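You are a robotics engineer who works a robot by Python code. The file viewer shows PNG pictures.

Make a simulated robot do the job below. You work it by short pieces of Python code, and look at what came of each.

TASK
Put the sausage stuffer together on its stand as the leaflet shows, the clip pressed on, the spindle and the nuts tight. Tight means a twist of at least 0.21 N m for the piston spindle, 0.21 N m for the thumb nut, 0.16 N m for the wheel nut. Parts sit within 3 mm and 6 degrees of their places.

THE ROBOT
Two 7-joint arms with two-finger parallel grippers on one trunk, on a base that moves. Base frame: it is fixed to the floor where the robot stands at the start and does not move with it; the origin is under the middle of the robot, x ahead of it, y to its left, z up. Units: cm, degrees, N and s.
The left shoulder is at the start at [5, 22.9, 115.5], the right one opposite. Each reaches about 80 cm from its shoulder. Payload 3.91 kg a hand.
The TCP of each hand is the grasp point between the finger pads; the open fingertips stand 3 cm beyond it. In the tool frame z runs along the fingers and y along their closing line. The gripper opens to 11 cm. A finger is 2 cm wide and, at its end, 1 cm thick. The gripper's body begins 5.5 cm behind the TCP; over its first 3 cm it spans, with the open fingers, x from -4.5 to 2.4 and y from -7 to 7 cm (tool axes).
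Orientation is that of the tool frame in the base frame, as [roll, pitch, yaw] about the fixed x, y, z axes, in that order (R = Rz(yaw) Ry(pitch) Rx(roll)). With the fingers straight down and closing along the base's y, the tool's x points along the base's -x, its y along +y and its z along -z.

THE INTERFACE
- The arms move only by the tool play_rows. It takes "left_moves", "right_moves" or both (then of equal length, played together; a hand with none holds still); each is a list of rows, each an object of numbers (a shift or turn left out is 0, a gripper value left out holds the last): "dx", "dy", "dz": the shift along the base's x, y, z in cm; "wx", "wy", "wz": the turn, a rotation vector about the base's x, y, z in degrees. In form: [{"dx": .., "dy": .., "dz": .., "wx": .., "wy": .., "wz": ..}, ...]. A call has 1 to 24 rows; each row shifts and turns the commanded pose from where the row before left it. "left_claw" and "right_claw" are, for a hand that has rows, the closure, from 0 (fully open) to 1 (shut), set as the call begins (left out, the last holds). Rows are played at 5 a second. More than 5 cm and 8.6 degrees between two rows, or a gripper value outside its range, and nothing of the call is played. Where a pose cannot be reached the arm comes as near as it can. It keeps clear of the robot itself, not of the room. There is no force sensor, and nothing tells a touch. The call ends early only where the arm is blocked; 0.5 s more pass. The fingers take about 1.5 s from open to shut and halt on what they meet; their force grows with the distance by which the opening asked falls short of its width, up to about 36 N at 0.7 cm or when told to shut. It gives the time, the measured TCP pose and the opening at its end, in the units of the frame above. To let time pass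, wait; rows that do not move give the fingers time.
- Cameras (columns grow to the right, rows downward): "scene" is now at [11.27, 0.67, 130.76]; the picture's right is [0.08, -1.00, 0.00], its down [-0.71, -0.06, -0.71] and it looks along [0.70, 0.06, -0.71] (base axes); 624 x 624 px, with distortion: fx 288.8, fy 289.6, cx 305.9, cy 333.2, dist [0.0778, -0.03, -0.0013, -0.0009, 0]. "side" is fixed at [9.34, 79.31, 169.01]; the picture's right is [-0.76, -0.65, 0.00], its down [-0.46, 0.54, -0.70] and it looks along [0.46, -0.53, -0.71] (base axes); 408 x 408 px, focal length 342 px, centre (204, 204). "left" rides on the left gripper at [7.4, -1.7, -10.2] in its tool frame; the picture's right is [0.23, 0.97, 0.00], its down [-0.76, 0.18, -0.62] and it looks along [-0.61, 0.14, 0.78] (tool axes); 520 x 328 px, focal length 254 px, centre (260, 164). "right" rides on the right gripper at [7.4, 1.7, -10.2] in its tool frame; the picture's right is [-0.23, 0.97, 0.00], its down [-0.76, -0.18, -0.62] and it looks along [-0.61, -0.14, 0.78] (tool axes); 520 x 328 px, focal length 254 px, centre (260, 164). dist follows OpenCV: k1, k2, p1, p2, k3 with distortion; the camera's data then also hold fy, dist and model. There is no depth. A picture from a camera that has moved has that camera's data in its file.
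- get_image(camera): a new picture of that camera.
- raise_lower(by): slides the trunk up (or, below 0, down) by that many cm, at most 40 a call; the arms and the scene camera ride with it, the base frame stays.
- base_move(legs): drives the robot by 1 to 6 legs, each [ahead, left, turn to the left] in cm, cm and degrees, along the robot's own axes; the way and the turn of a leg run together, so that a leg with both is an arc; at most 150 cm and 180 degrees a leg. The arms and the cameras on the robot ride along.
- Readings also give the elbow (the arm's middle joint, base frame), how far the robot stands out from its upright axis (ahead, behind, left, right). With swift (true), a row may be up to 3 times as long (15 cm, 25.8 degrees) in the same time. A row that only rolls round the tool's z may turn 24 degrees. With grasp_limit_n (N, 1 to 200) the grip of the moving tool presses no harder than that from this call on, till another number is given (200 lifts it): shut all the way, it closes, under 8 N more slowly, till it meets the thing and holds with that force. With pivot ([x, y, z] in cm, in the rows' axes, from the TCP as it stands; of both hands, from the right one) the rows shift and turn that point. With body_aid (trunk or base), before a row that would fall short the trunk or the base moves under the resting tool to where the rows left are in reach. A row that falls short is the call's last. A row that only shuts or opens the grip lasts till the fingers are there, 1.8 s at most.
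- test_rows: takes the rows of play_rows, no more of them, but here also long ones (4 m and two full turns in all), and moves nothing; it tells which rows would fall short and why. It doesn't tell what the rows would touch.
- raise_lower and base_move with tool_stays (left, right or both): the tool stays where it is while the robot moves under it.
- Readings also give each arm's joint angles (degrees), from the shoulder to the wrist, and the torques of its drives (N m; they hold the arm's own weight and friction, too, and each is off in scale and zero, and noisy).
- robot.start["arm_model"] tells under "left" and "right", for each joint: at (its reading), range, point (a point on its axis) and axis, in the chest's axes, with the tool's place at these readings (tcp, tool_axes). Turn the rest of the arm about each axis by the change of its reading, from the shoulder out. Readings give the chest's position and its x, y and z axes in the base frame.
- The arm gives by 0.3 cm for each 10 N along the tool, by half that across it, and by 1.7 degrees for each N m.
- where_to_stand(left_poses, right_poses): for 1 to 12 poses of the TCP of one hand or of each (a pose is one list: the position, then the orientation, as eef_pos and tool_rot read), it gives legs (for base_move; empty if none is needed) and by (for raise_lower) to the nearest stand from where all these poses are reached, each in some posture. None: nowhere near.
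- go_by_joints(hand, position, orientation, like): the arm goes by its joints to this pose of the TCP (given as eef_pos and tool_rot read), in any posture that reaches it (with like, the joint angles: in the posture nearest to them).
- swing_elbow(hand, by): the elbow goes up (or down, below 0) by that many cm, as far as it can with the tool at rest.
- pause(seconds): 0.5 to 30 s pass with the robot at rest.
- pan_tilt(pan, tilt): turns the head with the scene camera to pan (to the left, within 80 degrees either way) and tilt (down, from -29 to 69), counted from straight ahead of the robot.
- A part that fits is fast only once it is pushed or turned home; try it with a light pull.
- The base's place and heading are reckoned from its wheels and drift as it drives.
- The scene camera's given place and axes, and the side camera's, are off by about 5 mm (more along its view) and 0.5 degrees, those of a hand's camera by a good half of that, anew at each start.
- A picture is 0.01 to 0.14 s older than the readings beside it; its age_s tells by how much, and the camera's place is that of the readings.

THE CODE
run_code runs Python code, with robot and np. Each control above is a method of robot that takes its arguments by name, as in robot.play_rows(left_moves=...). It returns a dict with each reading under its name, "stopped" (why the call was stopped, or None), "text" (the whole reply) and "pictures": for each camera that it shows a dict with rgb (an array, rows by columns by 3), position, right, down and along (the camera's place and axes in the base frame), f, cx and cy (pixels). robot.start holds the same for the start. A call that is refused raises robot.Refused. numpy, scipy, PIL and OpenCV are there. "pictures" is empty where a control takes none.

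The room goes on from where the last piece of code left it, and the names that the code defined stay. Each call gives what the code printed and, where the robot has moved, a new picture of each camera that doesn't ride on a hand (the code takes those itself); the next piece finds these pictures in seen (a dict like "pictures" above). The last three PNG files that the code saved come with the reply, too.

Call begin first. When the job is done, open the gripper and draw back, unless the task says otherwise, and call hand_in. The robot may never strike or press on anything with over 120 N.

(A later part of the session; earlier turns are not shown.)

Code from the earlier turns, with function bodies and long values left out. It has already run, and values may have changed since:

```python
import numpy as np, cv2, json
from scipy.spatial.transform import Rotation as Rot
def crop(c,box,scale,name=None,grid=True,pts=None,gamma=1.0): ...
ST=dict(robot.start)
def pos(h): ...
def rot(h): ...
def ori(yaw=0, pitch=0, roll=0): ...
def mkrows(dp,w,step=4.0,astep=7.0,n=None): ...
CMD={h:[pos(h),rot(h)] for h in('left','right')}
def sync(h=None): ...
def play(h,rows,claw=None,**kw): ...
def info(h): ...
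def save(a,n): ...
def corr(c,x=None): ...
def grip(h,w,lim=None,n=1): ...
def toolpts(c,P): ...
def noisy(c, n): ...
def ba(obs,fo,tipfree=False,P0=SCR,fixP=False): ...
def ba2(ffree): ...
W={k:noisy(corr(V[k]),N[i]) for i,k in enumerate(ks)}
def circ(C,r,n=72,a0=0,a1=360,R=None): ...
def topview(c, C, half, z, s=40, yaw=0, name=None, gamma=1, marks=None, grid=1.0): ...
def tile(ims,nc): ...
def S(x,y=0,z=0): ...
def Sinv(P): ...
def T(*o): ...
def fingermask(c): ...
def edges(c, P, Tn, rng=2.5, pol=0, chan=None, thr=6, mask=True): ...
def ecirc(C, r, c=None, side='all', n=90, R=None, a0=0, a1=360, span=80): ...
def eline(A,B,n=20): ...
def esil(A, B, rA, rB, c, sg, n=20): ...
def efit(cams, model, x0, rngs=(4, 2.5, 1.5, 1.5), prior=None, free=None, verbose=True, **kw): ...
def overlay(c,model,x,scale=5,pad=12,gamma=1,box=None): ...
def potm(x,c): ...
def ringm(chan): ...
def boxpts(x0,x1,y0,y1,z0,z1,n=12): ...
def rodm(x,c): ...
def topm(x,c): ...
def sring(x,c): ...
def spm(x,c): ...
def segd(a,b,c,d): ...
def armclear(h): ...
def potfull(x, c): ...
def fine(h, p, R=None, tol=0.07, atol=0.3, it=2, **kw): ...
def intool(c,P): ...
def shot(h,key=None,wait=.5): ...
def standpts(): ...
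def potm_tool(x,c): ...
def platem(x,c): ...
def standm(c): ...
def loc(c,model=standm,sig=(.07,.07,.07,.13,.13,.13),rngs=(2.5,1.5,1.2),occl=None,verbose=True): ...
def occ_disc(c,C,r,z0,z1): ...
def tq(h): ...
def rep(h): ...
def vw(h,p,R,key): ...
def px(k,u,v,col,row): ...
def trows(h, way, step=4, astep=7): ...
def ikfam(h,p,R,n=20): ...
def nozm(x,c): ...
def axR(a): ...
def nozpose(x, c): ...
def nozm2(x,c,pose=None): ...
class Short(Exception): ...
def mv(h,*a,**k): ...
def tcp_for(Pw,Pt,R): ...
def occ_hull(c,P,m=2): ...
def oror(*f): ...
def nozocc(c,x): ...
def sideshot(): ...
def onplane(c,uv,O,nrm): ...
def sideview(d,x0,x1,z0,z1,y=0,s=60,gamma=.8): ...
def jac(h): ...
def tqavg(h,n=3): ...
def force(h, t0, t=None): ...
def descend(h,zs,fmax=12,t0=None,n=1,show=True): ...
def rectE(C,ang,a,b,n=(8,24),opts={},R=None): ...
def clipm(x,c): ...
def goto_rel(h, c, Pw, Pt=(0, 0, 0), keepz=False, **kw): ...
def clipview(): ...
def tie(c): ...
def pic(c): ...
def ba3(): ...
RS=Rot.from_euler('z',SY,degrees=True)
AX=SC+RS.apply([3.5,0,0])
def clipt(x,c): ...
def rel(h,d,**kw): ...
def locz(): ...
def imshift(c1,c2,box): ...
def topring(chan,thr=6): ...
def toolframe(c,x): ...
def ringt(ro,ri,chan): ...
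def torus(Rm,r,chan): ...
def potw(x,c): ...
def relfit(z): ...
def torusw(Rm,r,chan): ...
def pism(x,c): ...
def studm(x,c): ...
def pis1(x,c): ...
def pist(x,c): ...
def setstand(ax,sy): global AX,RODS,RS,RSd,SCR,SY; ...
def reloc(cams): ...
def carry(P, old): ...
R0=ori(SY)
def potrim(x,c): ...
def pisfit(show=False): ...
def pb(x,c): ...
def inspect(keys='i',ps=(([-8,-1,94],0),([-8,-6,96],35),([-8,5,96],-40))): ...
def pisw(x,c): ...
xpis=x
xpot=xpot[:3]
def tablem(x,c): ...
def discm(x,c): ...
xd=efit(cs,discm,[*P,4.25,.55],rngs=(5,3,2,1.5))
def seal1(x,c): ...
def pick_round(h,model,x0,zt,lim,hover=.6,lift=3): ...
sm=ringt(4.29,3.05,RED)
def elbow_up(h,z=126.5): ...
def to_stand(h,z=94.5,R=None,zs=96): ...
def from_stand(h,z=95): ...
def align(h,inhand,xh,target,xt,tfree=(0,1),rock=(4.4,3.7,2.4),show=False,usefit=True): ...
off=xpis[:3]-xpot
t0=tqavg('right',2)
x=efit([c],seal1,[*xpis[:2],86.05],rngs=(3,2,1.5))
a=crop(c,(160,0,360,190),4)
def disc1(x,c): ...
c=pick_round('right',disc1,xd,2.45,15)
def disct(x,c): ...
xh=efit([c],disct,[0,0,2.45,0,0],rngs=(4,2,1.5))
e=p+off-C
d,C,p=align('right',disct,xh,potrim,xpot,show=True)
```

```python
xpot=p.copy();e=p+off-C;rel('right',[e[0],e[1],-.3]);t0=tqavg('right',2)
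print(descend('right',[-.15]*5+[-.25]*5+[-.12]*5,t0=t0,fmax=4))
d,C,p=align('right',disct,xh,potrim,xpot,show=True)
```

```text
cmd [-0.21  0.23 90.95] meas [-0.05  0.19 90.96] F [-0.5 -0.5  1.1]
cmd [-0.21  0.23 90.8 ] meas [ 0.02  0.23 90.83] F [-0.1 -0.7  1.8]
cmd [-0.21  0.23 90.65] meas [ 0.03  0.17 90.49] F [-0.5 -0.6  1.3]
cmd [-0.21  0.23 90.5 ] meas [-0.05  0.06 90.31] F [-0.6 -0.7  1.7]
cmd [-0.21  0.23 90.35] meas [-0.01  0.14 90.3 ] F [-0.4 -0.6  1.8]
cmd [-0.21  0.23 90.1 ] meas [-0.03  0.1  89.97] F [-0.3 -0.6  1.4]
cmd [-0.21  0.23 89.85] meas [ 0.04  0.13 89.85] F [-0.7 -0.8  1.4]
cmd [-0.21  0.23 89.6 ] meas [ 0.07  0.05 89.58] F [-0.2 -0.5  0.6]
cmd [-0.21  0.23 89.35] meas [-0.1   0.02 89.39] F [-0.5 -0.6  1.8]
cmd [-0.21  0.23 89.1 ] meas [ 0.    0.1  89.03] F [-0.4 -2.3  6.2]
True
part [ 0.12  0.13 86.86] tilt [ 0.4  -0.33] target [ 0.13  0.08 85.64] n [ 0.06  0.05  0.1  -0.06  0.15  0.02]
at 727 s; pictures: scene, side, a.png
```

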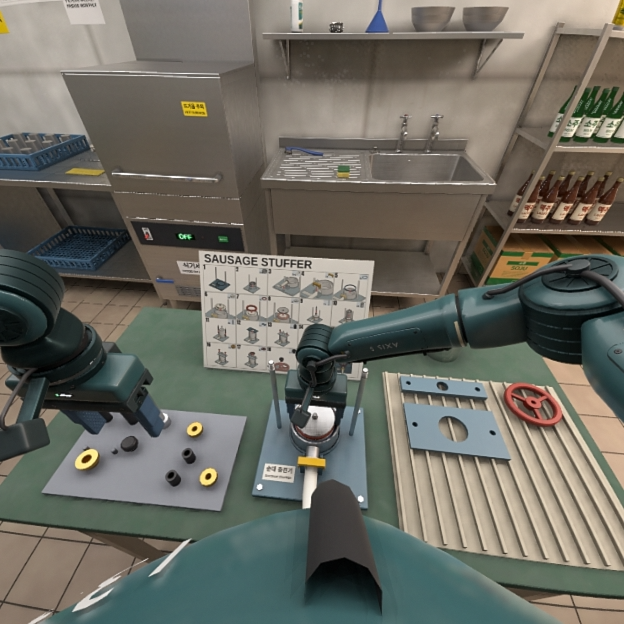

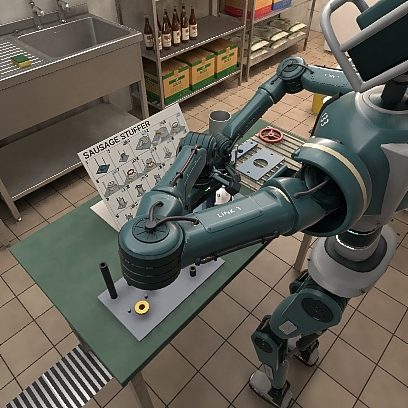

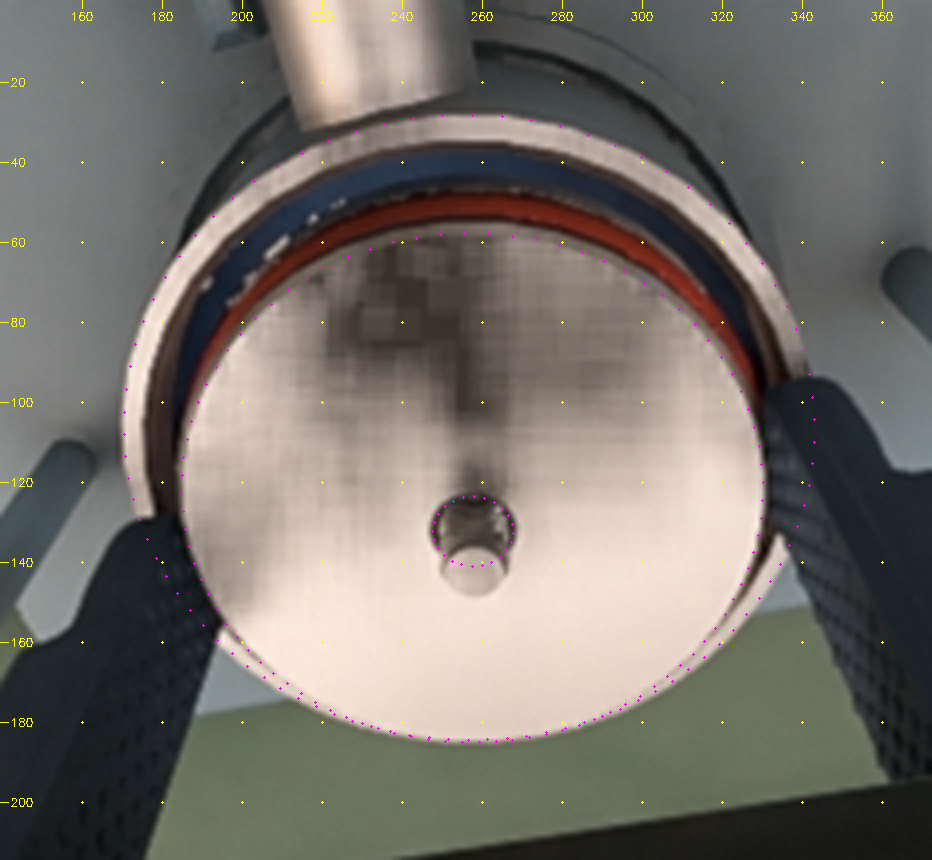

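```python
rel('right',[0,0,.25]);grip('right',9.4,lim=200);rel('right',[0,0,4],step=1);from_stand('right');grip('right',11);OCCZ=88
mv('right',S(-12,-8,100),R0);cs=inspect('pb');mv('right',S(-12,-8,100),R0);mv('right',[48,-18,104],ori())
xpot=efit(cs,potrim,xpot,rngs=(2,1.5));print(Sinv(xpot))
def discw(x,c):
    Rr=Rot.from_euler('xy',x[3:5],degrees=True);return [(*ecirc(x[:3],x[5],R=Rr),{'pol':-1})]
xdisc=efit(cs,discw,[*xpot[:2],86.75,0,0,4.15],rngs=(2,1.5));print(Sinv(xdisc[:3]))
def studtop(x,c): return [ecirc(x[:3],x[3],n=30)]
xstud=efit(cs,studtop,[*xdisc[:2],87.85,.42],rngs=(2,1.5,1));print(Sinv(xstud[:3]))
ims=[overlay(c,lambda x,c:discw(xdisc,c)+studtop(xstud,c),None,4.5,pad=18) for c in cs]
grip('left',6)
mv('left',[54,44,104],ori(0));shot('left','sp1');mv('left',[56,41,104],ori(40));shot('left','sp2');mv('left',[58,49,104],ori(-60));shot('left','sp3');info('left')
def spinm(x,c):
    C=x[:2]
    return [esil([*C,x[2]+.5],[*C,x[3]-.3],x[4],x[4],c,sg,25) for sg in(-1,1)]+[ecirc([*C,x[2]],x[5],c,'near',n=40,span=110),ecirc([*C,x[3]],x[4],c,'near',n=30,span=90),ecirc([*C,x[6]],x[7],n=20),ecirc([*C,x[8]],x[5],c,'near',n=20,span=50)]
cs=[W[k] for k in('sp1','sp2','sp3')]
xsp_=efit(cs,spinm,[61.3,44.9,82.9,96.7,.8,1.5,99.2,.4,80.7],rngs=(4,3,2,1.5))
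save(tile(ims,3),'a.png');save(tile([overlay(c,spinm,xsp_,4.5,pad=14) for c in cs],3),'b.png')
```

```text
fit [61.34, 10.928, 85.683] n 241 med 0.14
[ 0.06  0.07 85.68]
fit [61.344, 10.96, 86.805, 0.09, 0.055, 4.157] n 226 med 0.21
[ 0.06  0.1  86.8 ]
fit [61.324, 11.005, 87.879, 0.327] n 54 med 0.1
[ 0.04  0.15 87.88]
left [ 57.9   48.67 103.95] [-179.8    0.2  119.9] w 5.98 q [104.3, 78.6, -112.4, 110.9, 89.9, -81.1, -28.0] tq [9.04, -2.38, 6.25, 0.45, -0.03, -0.09, 0.03]
fit [61.12, 44.844, 82.845, 96.83, 0.769, 1.413, 99.206, 0.319, 80.679] n 273 med 0.27
at 754 s; pictures: scene, side, a.png, b.png
```

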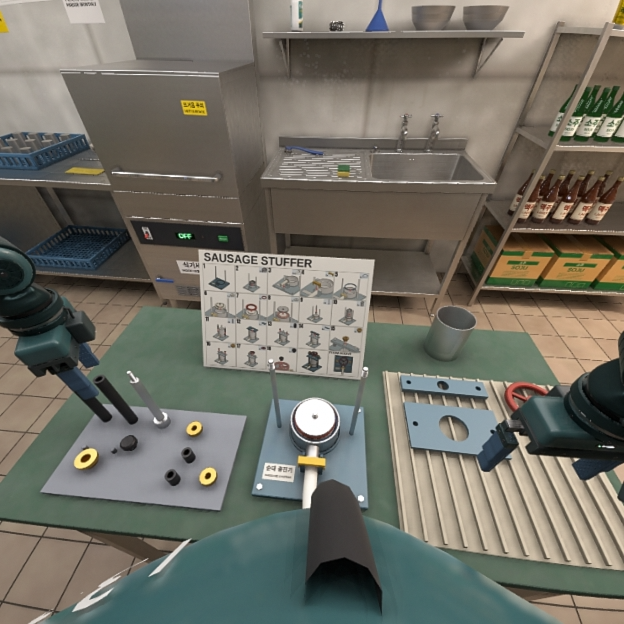

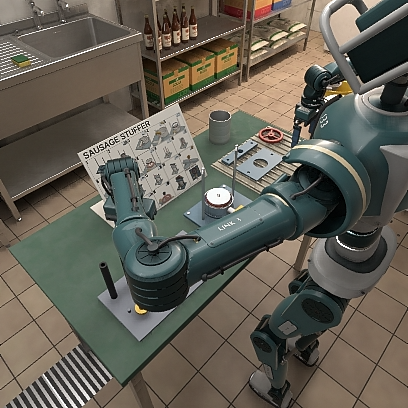

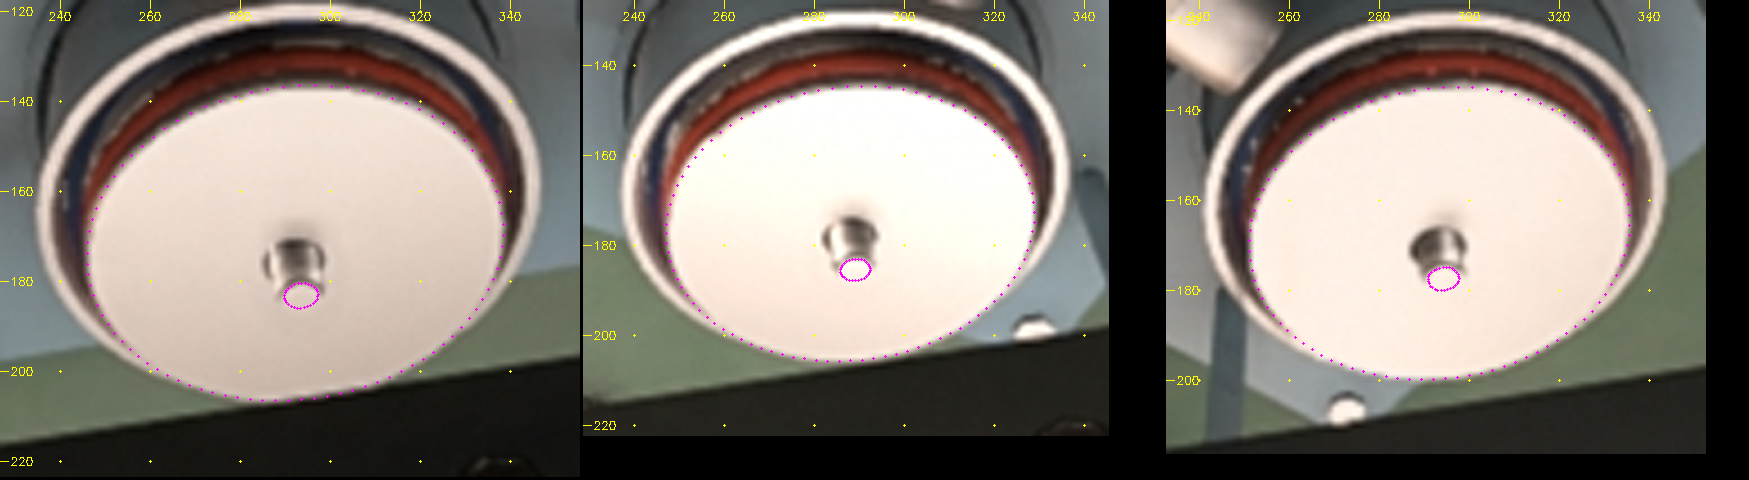

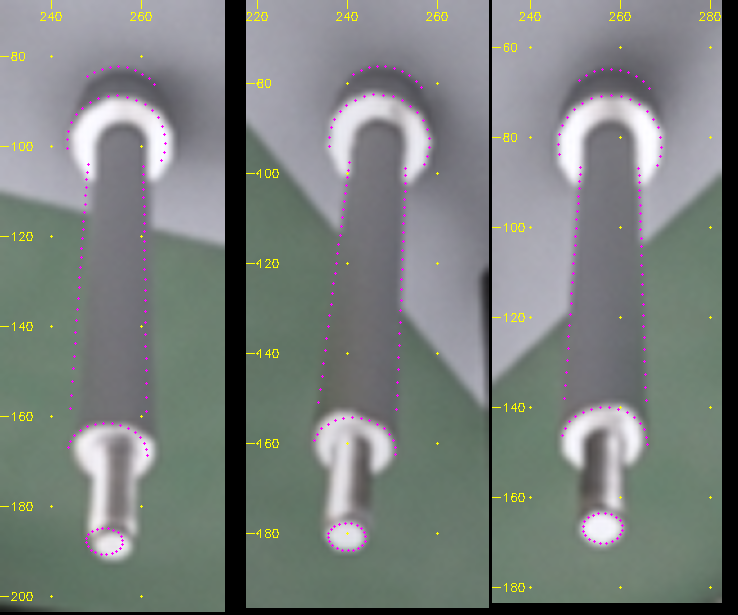

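```python
STUD=S(.05,.13,87.88)
mv('left',[58,46,104],R0);grip('left',3.6);mv('left',[61.15,44.85,103.5],R0,step=2)
def spin1(x,c): return spinm([x[0],x[1],82.85+x[2],96.83+x[2],.8,1.42,99.2+x[2],.33,80.68+x[2]],c)
c=shot('left');x=efit([c],spin1,[61.15,44.85,0],rngs=(5,3,2,1.5),free=[0,1]);print(intool(c,[x[0],x[1],96.83]))
goto_rel('left',c,[x[0],x[1],96.83],(0,0,2.5),step=1)
c=shot('left');x=efit([c],spin1,x,rngs=(5,3,2,1.5),free=[0,1]);print(intool(c,[x[0],x[1],96.83]))
goto_rel('left',c,[x[0],x[1],96.83],(0,0,-1),step=1)
c=shot('left');x=efit([c],spin1,x,rngs=(5,3,2,1.5),free=[0,1]);print(intool(c,[x[0],x[1],96.83]),c['R'].apply([0,0,1])*57.3)
save(overlay(c,spin1,x,4,pad=30),'a.png')
```

```text
fit [61.116, 44.97, 0.0] n 105 med 0.21
[0.1  0.33 6.73]
fit [61.075, 44.908, 0.0] n 93 med 0.27
[-0.02 -0.03  2.37]
fit [61.055, 44.874, 0.0] n 80 med 0.17
[ 0.02  0.04 -0.89] [  0.21   0.05 -57.3 ]
at 761 s; pictures: scene, side, a.png
```

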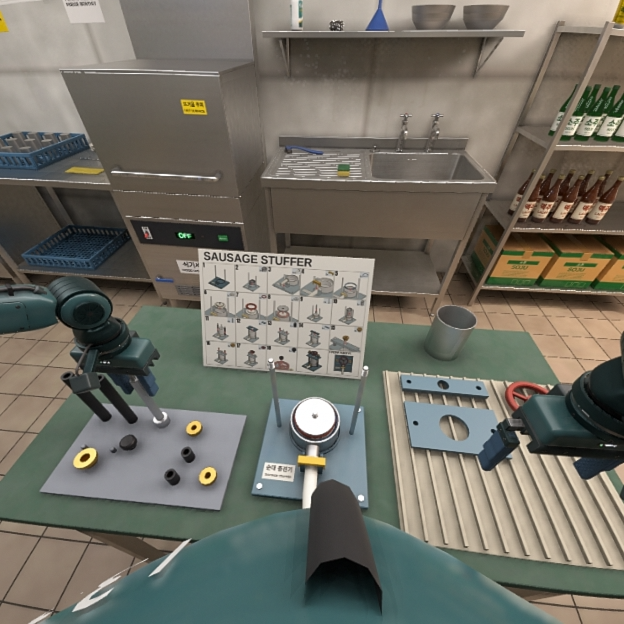

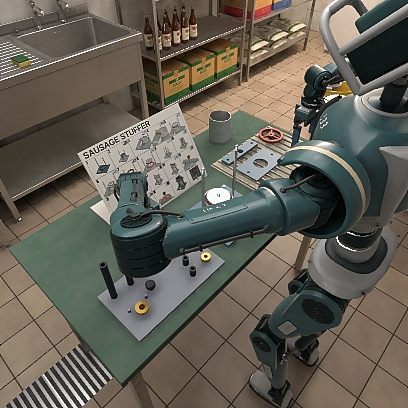

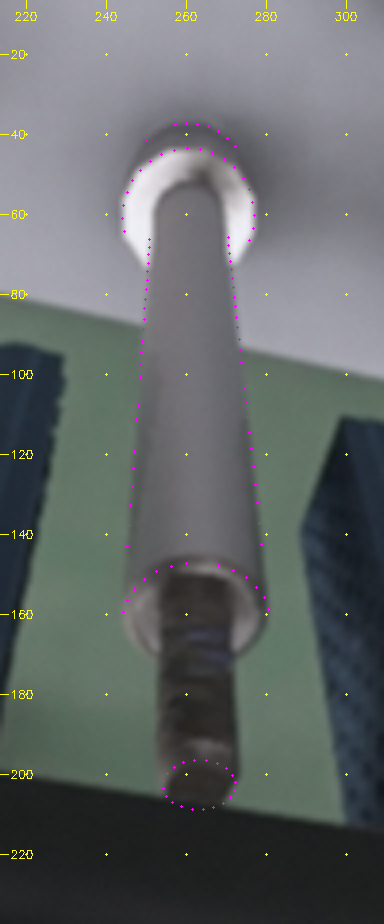

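```python
c0=c;print(grip('left',0,lim=200,n=2));t0=tqavg('left',2)
for i in range(3): rel('left',[0,0,.5]);print(force('left',t0))
rel('left',[0,0,7],step=2);c=shot('left')
def spint(x,c):
    # x: shoulder centre in tool axes, tilts
    C,Rr=toolframe(c,x);up=Rr.apply([0,0,1]);Hb=C-13.98*up
    return [esil(Hb+.5*up,C-4.5*up,.78,.78,c,sg,20) for sg in(-1,1)]+[ecirc(Hb,1.42,c,'near',n=40,span=110,R=Rr),ecirc(C,.78,c,'near',n=24,span=60,R=Rr),ecirc(Hb-2.15*up,1.42,c,'near',n=20,span=50,R=Rr)]
xh=efit([c],spint,[0.02,0,-.89,0,0],rngs=(3,2,1.5),free=[0,1,3,4],prior=[.1,.1,.1,2,2])
def hubbot(c,x): C,Rr=toolframe(c,x);return C-16.13*Rr.apply([0,0,1])
print(intool(c,hubbot(c,xh)))
a=overlay(c,spint,xh,4,pad=30)
mv('left',[54,34,108],R0,step=2.5);mv('left',S(-9,6,108),R0,step=2.5);mv('left',S(-5,0,107),R0,step=2);mv('left',S(0,0,105),R0,step=1.5);info('left');print(ST['left_elbow'])
def spalign(show=True):
    global xh
    c=shot('left');h_=efit([c],spint,xh,rngs=(2,1.5),free=[0,1,3,4],prior=[.1,.1,.1,2,2],verbose=False)
    d=loc(c,occl=occ_disc(c,AX,5.3,81.5,87),verbose=False)
    p=efit([d],lambda x,c:discw(x,c)+potrim(np.r_[x[:2]+xpot[:2]-xdisc[:2],xpot[2]],c),xdisc,rngs=(2,1.5),free=[0,1],verbose=False)
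    B=hubbot(d,h_);st=p[:3]+STUD-xdisc[:3];up=toolframe(d,h_)[1].apply([0,0,1])
    print('hub',Sinv(B),'stud',Sinv(st),'tilt',RS.inv().apply(up)[:2]*57.3,'n',d['n'])
    if show: save(overlay(d,lambda x,c:discw(p,c)+spint(h_,c),None,5,pad=20),'b.png')
    return d,B,st
d,B,st=spalign();save(a,'a.png')
```

```text
1.58
[ 0.07 -0.32 -3.86]
[ 0.58  0.07 -4.26]
[ 0.03 -0.36 -3.71]
fit [-0.082, 0.046, -0.89, 0.118, 0.601] n 54 med 0.18
[ 0.09  0.01 15.24]
left [ 61.43  10.67 105.08] [179.9   0.2 177.8] w 1.58 q [100.0, 14.9, -106.0, 95.9, 98.3, -75.9, 77.1] tq [15.63, 0.82, 7.56, -0.59, -0.09, 0.03, 0.01]
[53.77, 38.74, 131.18]
hub [ 0.06 -0.27 89.86] stud [ 0.08  0.14 87.88] tilt [0.53 0.07] n [-0.05 -0.05  0.05 -0.02  0.11  0.02]
at 773 s; pictures: scene, side, b.png, a.png
```

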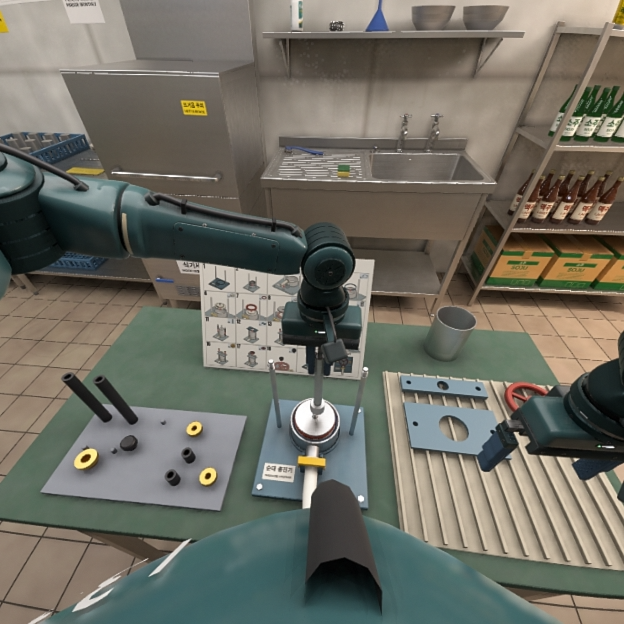

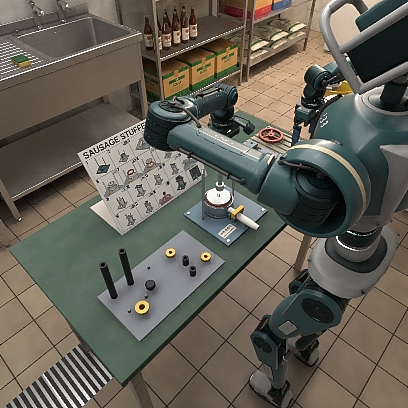

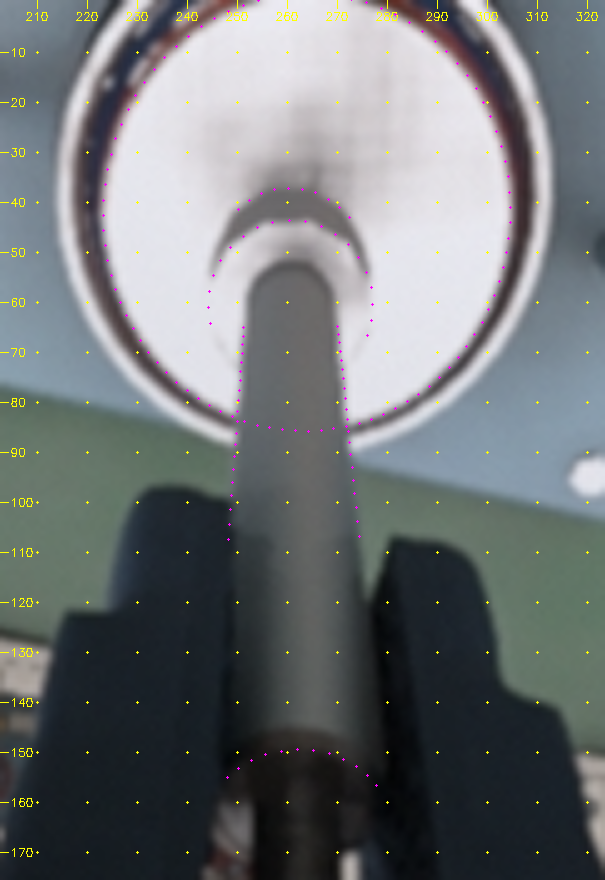

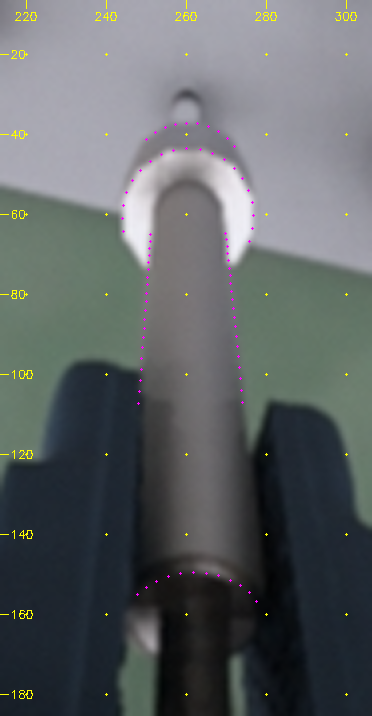

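```python
def spint(x,c):
    C,Rr=toolframe(c,x);up=Rr.apply([0,0,1]);Hb=C-13.98*up
    return [esil(Hb+2*up,C-4.5*up,.76,.76,c,sg,20) for sg in(-1,1)]+[ecirc(Hb,1.42,c,'near',n=30,span=70,R=Rr),ecirc(Hb-2.15*up,1.42,c,'near',n=20,span=50,R=Rr)]
xh=np.array([.06,.03,-.89,.08,.1])
e=st-B;rel('left',[e[0],e[1],-1.2],step=.6);d,B,st=spalign()
e=st-B;rel('left',[e[0],e[1],-.4]);d,B,st=spalign()
e=st-B;rel('left',[e[0],e[1],0]);t0=tqavg('left')
print(descend('left',[-.12]*14,t0=t0,fmax=4));d,B,st=spalign()
```

```text
hub [ 0.09  0.12 88.64] stud [ 0.08  0.14 87.88] tilt [0.04 0.06] n [ 0.08 -0.06  0.05 -0.08  0.15  0.06]
hub [ 0.12  0.21 88.24] stud [ 0.08  0.13 87.88] tilt [-0.01  0.09] n [ 0.06  0.01  0.01 -0.06  0.17  0.06]
cmd [ -0.03   0.35 103.28] meas [  0.08   0.05 103.3 ] F [-0.6  0.5  1.5]
cmd [ -0.03   0.35 103.16] meas [  0.01   0.18 103.15] F [0.  0.2 0.4]
cmd [ -0.03   0.35 103.04] meas [ -0.     0.17 103.06] F [-0.2  0.2  0.3]
cmd [ -0.03   0.35 102.92] meas [  0.07   0.18 102.91] F [-0.1  0.2  0. ]
cmd [ -0.03   0.35 102.8 ] meas [  0.02   0.18 102.72] F [-0.2  0.4  0.7]
cmd [ -0.03   0.35 102.68] meas [  0.11   0.1  102.6 ] F [0.2 0.2 0.1]
cmd [ -0.03   0.35 102.56] meas [  0.08   0.25 102.55] F [ 0.9 -0.7 -6.2]
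cmd [ -0.03   0.35 102.44] meas [  0.13   0.25 102.55] F [-0.4  0.5  0.2]
cmd [ -0.03   0.35 102.32] meas [  0.04   0.22 102.54] F [0.8 0.2 1.7]
cmd [ -0.03   0.35 102.2 ] meas [  0.06   0.22 102.53] F [0.3 0.5 5. ]
True
hub [ 0.09  0.17 87.34] stud [ 0.06  0.15 87.88] tilt [ 0.   -0.02] n [ 0.03 -0.05  0.04 -0.06  0.23  0.03]
at 784 s; pictures: scene, side, b.png
```

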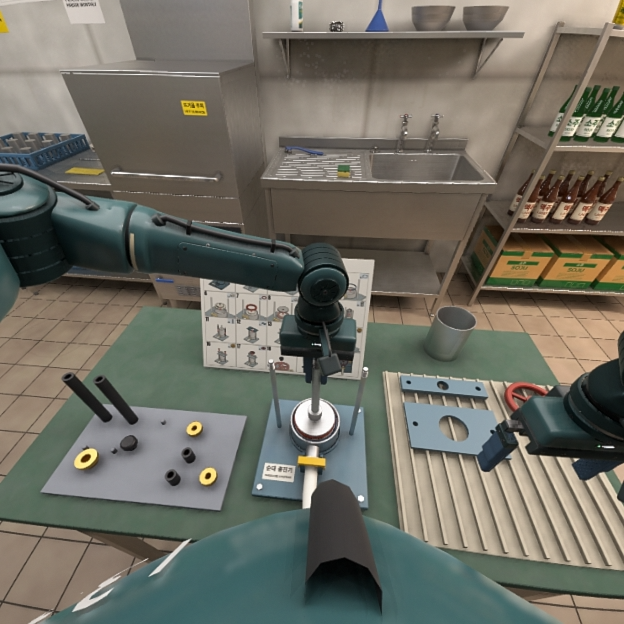

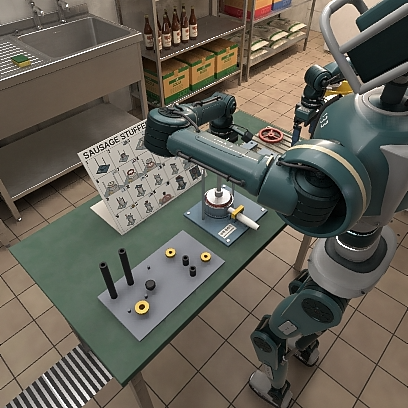

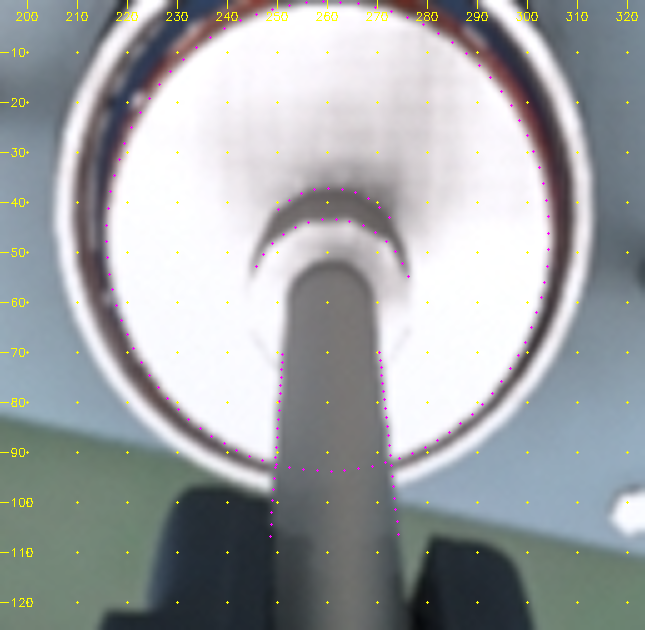

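```python
def yawof(R): 
    v=R.apply([-1,0,0]);return float(np.degrees(np.arctan2(v[1],v[0])))
def turn(h,a,dz=0,n=None):
    p,R=CMD[h];n=int(np.ceil(abs(a)/20)) if n is None else n
    zt=R.apply([0,0,1]);w=-zt*a   # a>0: anticlockwise from above
    rows=mkrows([0,0,dz],w,n=n)
    r=play(h,rows);CMD[h]=[p+[0,0,dz],Rot.from_rotvec(w,degrees=True)*R]
    if r['stopped'] or 'out of reach' in r['text']: sync(h);raise Short(str(r['stopped'])+r['text'][-300:])
def screw(h,t0,steps,a=-20,Fw=4,tmax=.3,qlim=160,k=.03,feed=0):
    for i in range(steps):
        q7=ST[h+'_joint angles'][6];sg=1 if h=='left' else -1
        if abs(q7+sg*a)>qlim: print('wrist limit');return 'limit'
        F=force(h,t0);dz=float(np.clip((F[2]-Fw)*k,-.12,.12))+feed
        turn(h,a,dz);F=force(h,t0);t7=tq(h)[6]-t0[6]
        print(f"yaw {yawof(CMD[h][1]):7.1f} lag {(rot(h)*CMD[h][1].inv()).as_rotvec(degrees=True)[2]:5.1f} q7 {ST[h+'_joint angles'][6]:6.1f} cmdz {CMD[h][0][2]:.2f} z {pos(h)[2]:.2f} F {np.round(F,1)} t7 {t7:.2f} w {ST[h+'_width']}")
        if abs(t7)>tmax: return 'torque'
    return 'steps'
print(screw('left',t0,12))
```

```text
yaw   -22.2 lag  -0.2 q7   57.1 cmdz 102.24 z 102.53 F [ 1.8 -0.1  5.8] t7 -0.06 w 1.58
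yaw   -42.2 lag  -0.1 q7   37.1 cmdz 102.30 z 102.52 F [ 0.7 -0.   4.1] t7 0.04 w 1.58
yaw   -62.2 lag  -0.1 q7   17.1 cmdz 102.30 z 102.52 F [-0.  -0.3  2.9] t7 -0.07 w 1.58
yaw   -82.2 lag   0.1 q7   -2.7 cmdz 102.27 z 102.61 F [-0.3 -0.3  3. ] t7 -0.02 w 1.58
yaw  -102.2 lag  -0.0 q7  -22.9 cmdz 102.24 z 102.60 F [-0.8  0.3  6.1] t7 -0.03 w 1.58
yaw  -122.2 lag  -0.0 q7  -42.9 cmdz 102.30 z 102.59 F [-1.8  0.7  3.4] t7 -0.04 w 1.58
yaw  -142.2 lag  -0.2 q7  -63.3 cmdz 102.28 z 102.60 F [-2.   0.8  2.9] t7 0.01 w 1.58
yaw  -162.2 lag  -0.1 q7  -83.2 cmdz 102.25 z 102.41 F [0.1 1.1 2.2] t7 -0.08 w 1.58
yaw   177.8 lag  -0.0 q7 -103.1 cmdz 102.20 z 102.40 F [-0.4  0.9  5. ] t7 -0.04 w 1.58
yaw   157.8 lag  -0.1 q7 -122.9 cmdz 102.23 z 102.40 F [1.  2.2 3.1] t7 -0.06 w 1.58
yaw   137.8 lag  -0.2 q7 -143.0 cmdz 102.20 z 102.44 F [-0.1  0.4  3.2] t7 -0.01 w 1.58
wrist limit
limit
at 791 s; pictures: scene, side
```

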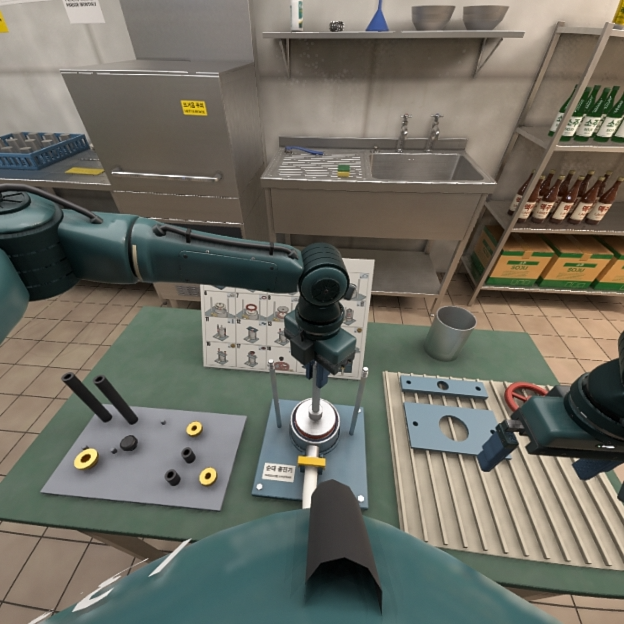

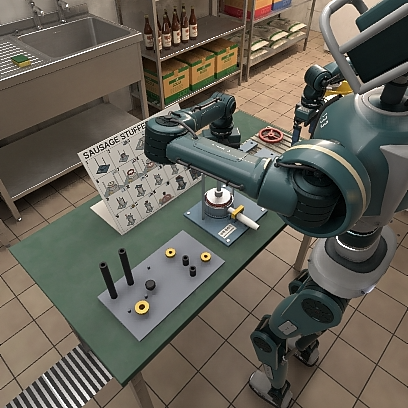

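```python
def spinw(x,c):
    C=x[:2];z=x[2]
    return [ecirc([*C,z],.78,c,'near',n=30,span=90),ecirc([*C,z-13.98],1.42,c,'near',n=30,span=70)]+[esil([*C,z-12],[*C,z-.5],.76,.76,c,sg,20) for sg in(-1,1)]
def rewind(h,q7to,w):
    grip(h,w,lim=200);sg=1 if h=='left' else -1
    turn(h,sg*(q7to-ST[h+'_joint angles'][6]),n=int(np.ceil(abs(q7to-ST[h+'_joint angles'][6])/22)))
def spinz():
    c=shot('left');d=loc(c,occl=occ_disc(c,AX,5.3,81.5,87),verbose=False)
    x=efit([d],spinw,[*STUD[:2],103.35],rngs=(4,2,1.5),verbose=False);print('shoulder',Sinv(x),'in tool',intool(d,x));return d,x
rel('left',[0,0,.15]);rewind('left',77,4);dA,xA=spinz()
rewind('left',155,4);print(grip('left',0,n=2));t0=tqavg('left')
print(screw('left',t0,16))
rel('left',[0,0,.15]);rewind('left',77,4);dB,xB=spinz()
save(tile([overlay(dA,spinw,xA,4,box=(200,0,320,210)),overlay(dB,spinw,xB,4,box=(200,0,320,210))],2),'a.png')
```

```text
shoulder [  0.21   0.06 103.27] in tool [-0.09 -0.13 -0.85]
1.55
yaw    55.6 lag  -0.0 q7  135.0 cmdz 102.24 z 102.40 F [-0.3 -0.8  1.4] t7 -0.08 w 1.55
yaw    35.6 lag  -0.2 q7  114.9 cmdz 102.16 z 102.38 F [-0.7 -1.4  3.7] t7 -0.09 w 1.55
yaw    15.6 lag  -0.1 q7   95.0 cmdz 102.15 z 102.24 F [-1.1 -1.6  4.5] t7 -0.07 w 1.55
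yaw    -4.4 lag  -0.2 q7   75.0 cmdz 102.17 z 102.33 F [-0.6 -0.4  2.8] t7 0.01 w 1.55
yaw   -24.4 lag  -0.1 q7   55.1 cmdz 102.13 z 102.33 F [-1.4 -2.   4.3] t7 -0.06 w 1.55
yaw   -44.4 lag  -0.2 q7   34.8 cmdz 102.14 z 102.32 F [-2.1 -4.1  2.9] t7 -0.03 w 1.55
yaw   -64.4 lag   0.1 q7   15.1 cmdz 102.10 z 102.31 F [-2.9 -3.9  4.4] t7 0.04 w 1.55
yaw   -84.4 lag  -0.1 q7   -5.1 cmdz 102.12 z 102.31 F [-3.2 -3.2  4.2] t7 -0.06 w 1.55
yaw  -104.4 lag   0.1 q7  -24.7 cmdz 102.12 z 102.37 F [-3.6 -4.   3.9] t7 -0.09 w 1.55
yaw  -124.4 lag  -0.1 q7  -44.7 cmdz 102.12 z 102.27 F [-3.4 -3.9  3.5] t7 -0.04 w 1.55
yaw  -144.4 lag   0.1 q7  -64.8 cmdz 102.10 z 102.27 F [-4.8 -3.1  4.4] t7 -0.07 w 1.55
yaw  -164.4 lag  -0.1 q7  -85.4 cmdz 102.12 z 102.31 F [-4.6 -0.6  4.1] t7 -0.05 w 1.55
yaw   175.6 lag  -0.4 q7 -105.3 cmdz 102.12 z 102.23 F [-5.5  1.6  6.1] t7 -0.09 w 1.55
yaw   155.6 lag  -0.3 q7 -125.2 cmdz 102.18 z 102.36 F [-3.9  1.5  3.7] t7 0.06 w 1.55
yaw   135.6 lag   0.1 q7 -144.7 cmdz 102.17 z 102.35 F [-1.9  2.4  0.2] t7 0.07 w 1.55
wrist limit
limit
shoulder [  0.17   0.14 103.11] in tool [-0.09  0.   -0.7 ]
at 813 s; pictures: scene, side, a.png
```

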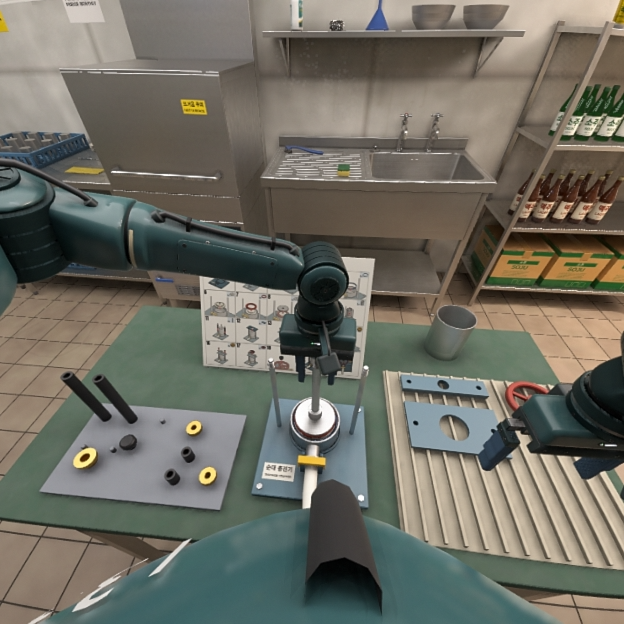

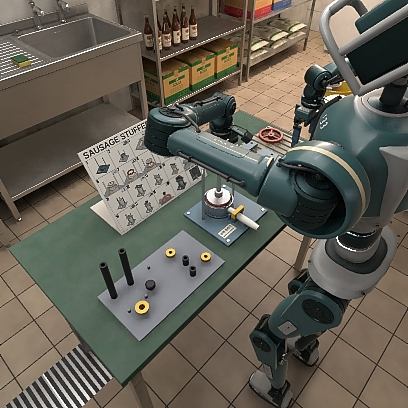

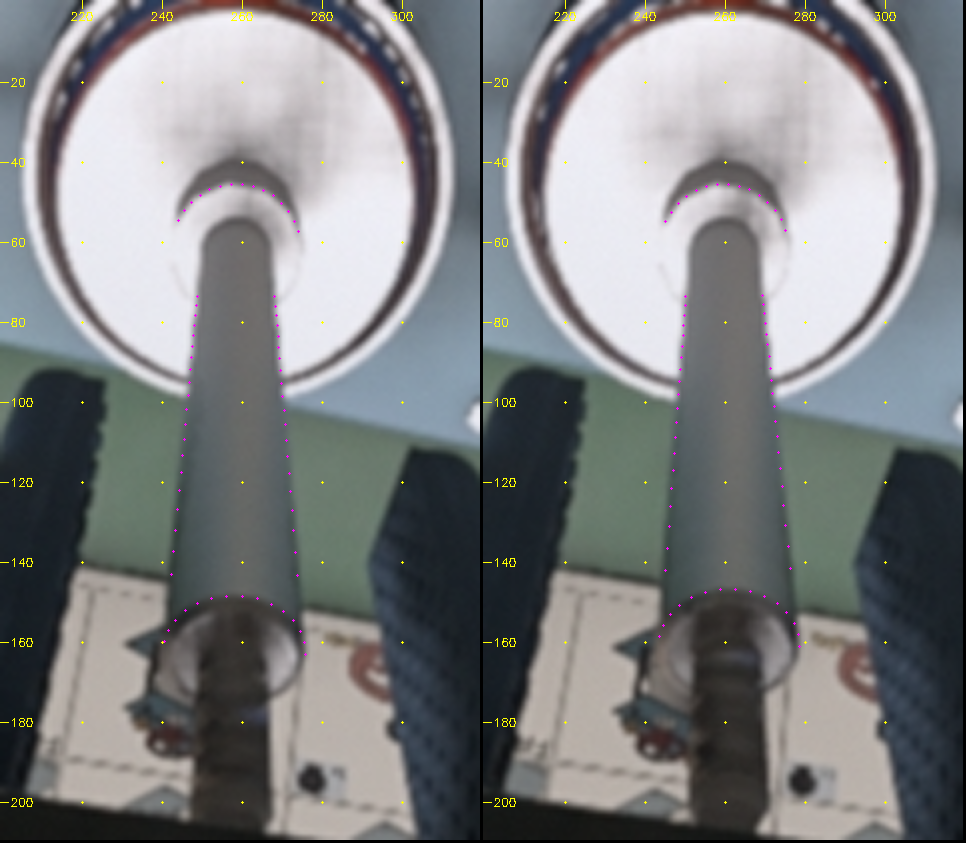

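```python
def stroke_sp():
    global dB,xB
    e=xB-dB['tcp'];rel('left',[e[0],e[1],0])
    rewind('left',155,4);print(grip('left',0,n=2));t0=tqavg('left')
    res=screw('left',t0,16,tmax=.22);print(res)
    if res=='limit':
        rel('left',[0,0,.15]);rewind('left',77,4);dB,xB=spinz()
    return res,t0
res,t0=stroke_sp()
```

```text
1.54
yaw    55.9 lag   0.2 q7  134.9 cmdz 102.21 z 102.45 F [-1.6  0.6  2.4] t7 -0.03 w 1.54
yaw    35.9 lag   0.1 q7  114.9 cmdz 102.16 z 102.45 F [-0.3  0.8  2.1] t7 -0.03 w 1.54
yaw    15.9 lag   0.2 q7   95.1 cmdz 102.10 z 102.44 F [0.2 1.5 4.1] t7 -0.01 w 1.54
yaw    -4.1 lag  -0.1 q7   74.9 cmdz 102.10 z 102.43 F [0.1 1.1 4.1] t7 -0.02 w 1.54
yaw   -24.1 lag   0.1 q7   55.1 cmdz 102.11 z 102.42 F [-0.   0.8  4. ] t7 -0.02 w 1.54
yaw   -44.1 lag   0.1 q7   35.3 cmdz 102.11 z 102.41 F [0.5 1.6 4.2] t7 -0.02 w 1.54
yaw   -64.1 lag   0.4 q7   15.5 cmdz 102.11 z 102.34 F [0.4 1.1 4.1] t7 -0.03 w 1.54
yaw   -84.1 lag   0.1 q7   -4.6 cmdz 102.11 z 102.33 F [1.  1.7 4.2] t7 -0.02 w 1.54
yaw  -104.1 lag   0.3 q7  -24.5 cmdz 102.12 z 102.33 F [0.4 0.4 2.3] t7 0.01 w 1.54
yaw  -124.1 lag  -0.1 q7  -44.8 cmdz 102.07 z 102.32 F [0.5 0.7 4.3] t7 -0.01 w 1.54
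yaw  -144.1 lag  -0.2 q7  -64.7 cmdz 102.08 z 102.31 F [0.4 1.2 3.7] t7 0.00 w 1.54
yaw  -164.1 lag  -0.0 q7  -84.7 cmdz 102.07 z 102.30 F [0.3 1.4 4. ] t7 -0.03 w 1.54
yaw   175.9 lag   0.1 q7 -104.5 cmdz 102.07 z 102.29 F [0.5 0.4 2.2] t7 -0.02 w 1.54
yaw   155.9 lag   0.2 q7 -124.4 cmdz 102.02 z 102.17 F [0.1 0.9 4. ] t7 -0.07 w 1.54
yaw   135.9 lag   0.1 q7 -144.5 cmdz 102.02 z 102.17 F [0.4 0.9 4. ] t7 -0.04 w 1.54
wrist limit
limit
shoulder [  0.16   0.14 103.  ] in tool [ 0.03 -0.   -0.78]
at 831 s; pictures: scene, side
```

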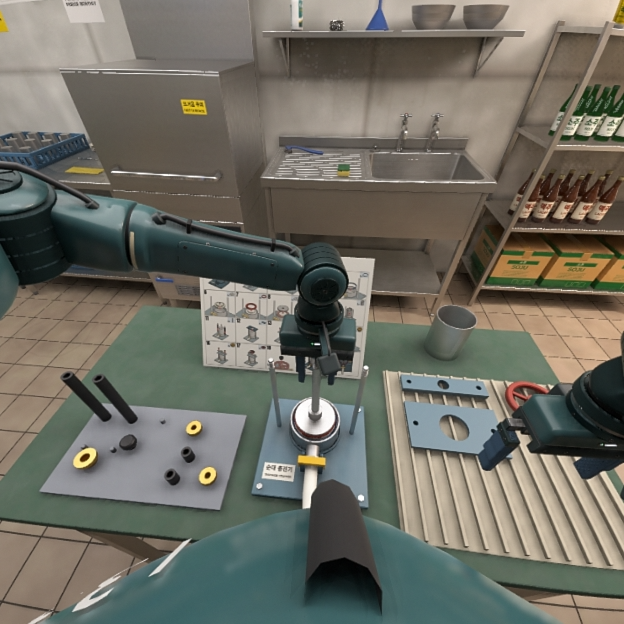

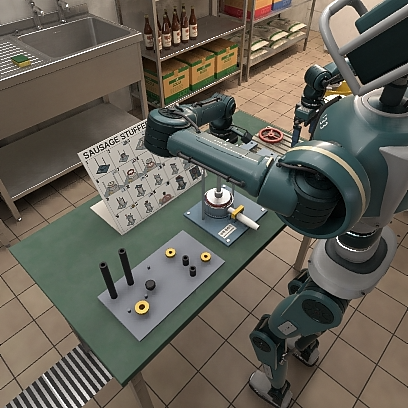

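```python
res,t0=stroke_sp()
```

```text
1.57
yaw    56.0 lag  -0.1 q7  134.7 cmdz 102.06 z 102.17 F [-0.4  0.5  1.5] t7 0.00 w 1.57
yaw    36.0 lag  -0.0 q7  114.8 cmdz 101.98 z 102.16 F [-0.6  0.7  4. ] t7 -0.03 w 1.57
yaw    16.0 lag  -0.1 q7   95.0 cmdz 101.99 z 102.15 F [0.4 0.6 3.5] t7 -0.04 w 1.57
yaw    -4.0 lag  -0.2 q7   75.0 cmdz 101.97 z 102.14 F [0.1 0.4 1.2] t7 -0.03 w 1.57
yaw   -24.0 lag  -0.1 q7   55.0 cmdz 101.89 z 102.13 F [-0.4  0.7  4.2] t7 -0.05 w 1.57
yaw   -44.0 lag  -0.2 q7   35.1 cmdz 101.90 z 102.13 F [0.2 0.4 4.4] t7 -0.04 w 1.57
yaw   -64.0 lag   0.2 q7   15.5 cmdz 101.91 z 102.12 F [0.3 1.1 4. ] t7 -0.08 w 1.57
yaw   -84.0 lag  -0.2 q7   -4.8 cmdz 101.91 z 102.14 F [0.4 0.8 3.5] t7 -0.03 w 1.57
yaw  -104.0 lag   0.2 q7  -24.3 cmdz 101.89 z 102.13 F [-0.1  0.6  4.1] t7 -0.05 w 1.57
yaw  -124.0 lag   0.1 q7  -44.5 cmdz 101.89 z 102.12 F [0.  0.5 4. ] t7 -0.03 w 1.57
yaw  -144.0 lag   0.2 q7  -64.5 cmdz 101.89 z 102.11 F [0.1 1.3 4.2] t7 -0.01 w 1.57
yaw  -164.0 lag   0.3 q7  -84.3 cmdz 101.90 z 102.11 F [0.1 0.9 4.2] t7 -0.04 w 1.57
yaw   176.0 lag  -0.1 q7 -104.7 cmdz 101.90 z 102.10 F [0.3 0.8 1.7] t7 -0.05 w 1.57
yaw   156.0 lag   0.2 q7 -124.6 cmdz 101.83 z 102.09 F [-0.5  0.9  5.1] t7 -0.04 w 1.57
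yaw   136.0 lag  -0.3 q7 -144.8 cmdz 101.87 z 102.02 F [0.4 0.4 2. ] t7 -0.04 w 1.57
wrist limit
limit
shoulder [  0.07   0.1  103.32] in tool [ 0.06  0.01 -1.24]
at 849 s; pictures: scene, side
```

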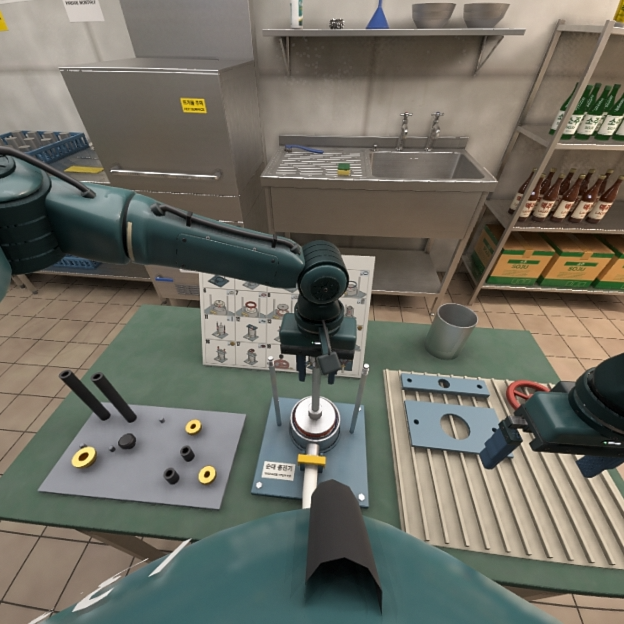

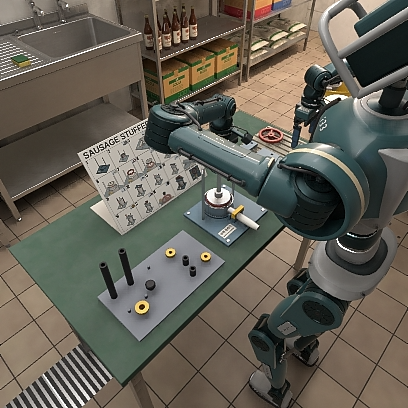

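```python
def spinz():
    c=shot('left');d=loc(c,occl=occ_disc(c,AX,5.3,81.5,87),verbose=False)
    x=efit([d],spinw,[*STUD[:2],102.85],rngs=(3,2,1.5),verbose=False);print('shoulder',Sinv(x),'in tool',intool(d,x));return d,x
dB,xB=spinz()
res,t0=stroke_sp()
```

```text
shoulder [  0.17   0.13 102.89] in tool [-0.03  0.03 -0.81]
1.56
yaw    56.0 lag   0.1 q7  134.6 cmdz 101.90 z 102.02 F [0.3 0.9 2.1] t7 -0.07 w 1.56
yaw    36.0 lag   0.1 q7  114.7 cmdz 101.84 z 102.01 F [-0.1  0.7  4.1] t7 -0.09 w 1.56
yaw    16.0 lag   0.1 q7   94.7 cmdz 101.84 z 102.00 F [-0.7  0.9  4.1] t7 -0.09 w 1.56
yaw    -4.0 lag   0.1 q7   75.0 cmdz 101.85 z 101.99 F [0.3 0.4 2.3] t7 -0.07 w 1.56
yaw   -24.0 lag   0.2 q7   55.2 cmdz 101.80 z 101.98 F [-0.   0.3  3.9] t7 -0.12 w 1.56
yaw   -44.0 lag   0.4 q7   35.3 cmdz 101.79 z 101.98 F [-0.2 -0.3  4.2] t7 -0.09 w 1.56
yaw   -64.0 lag   0.2 q7   15.3 cmdz 101.80 z 101.97 F [-1.  -0.7  3.7] t7 -0.08 w 1.56
yaw   -84.0 lag   0.2 q7   -4.7 cmdz 101.79 z 101.96 F [0.4 0.5 3.5] t7 -0.10 w 1.56
yaw  -104.0 lag   0.3 q7  -24.6 cmdz 101.77 z 101.95 F [0.6 0.1 1.9] t7 -0.10 w 1.56
yaw  -124.0 lag  -0.1 q7  -44.9 cmdz 101.71 z 101.94 F [0.4 1.3 3.3] t7 -0.08 w 1.56
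yaw  -144.0 lag  -0.0 q7  -64.8 cmdz 101.69 z 101.93 F [0.5 1.1 3.7] t7 -0.10 w 1.56
yaw  -164.0 lag  -0.0 q7  -84.7 cmdz 101.68 z 101.86 F [ 1.7 -1.2  4.2] t7 -0.05 w 1.56
yaw   176.0 lag  -0.0 q7 -104.8 cmdz 101.69 z 101.85 F [-0.9 -1.6  4.5] t7 -0.08 w 1.56
yaw   156.0 lag  -0.1 q7 -124.8 cmdz 101.71 z 101.84 F [-1.5  1.2  4.6] t7 -0.10 w 1.56
yaw   136.0 lag  -0.1 q7 -144.8 cmdz 101.72 z 101.83 F [-0.8  1.2  3.5] t7 -0.07 w 1.56
wrist limit
limit
shoulder [  0.16   0.15 102.76] in tool [-0.01 -0.03 -0.81]
at 868 s; pictures: scene, side
```

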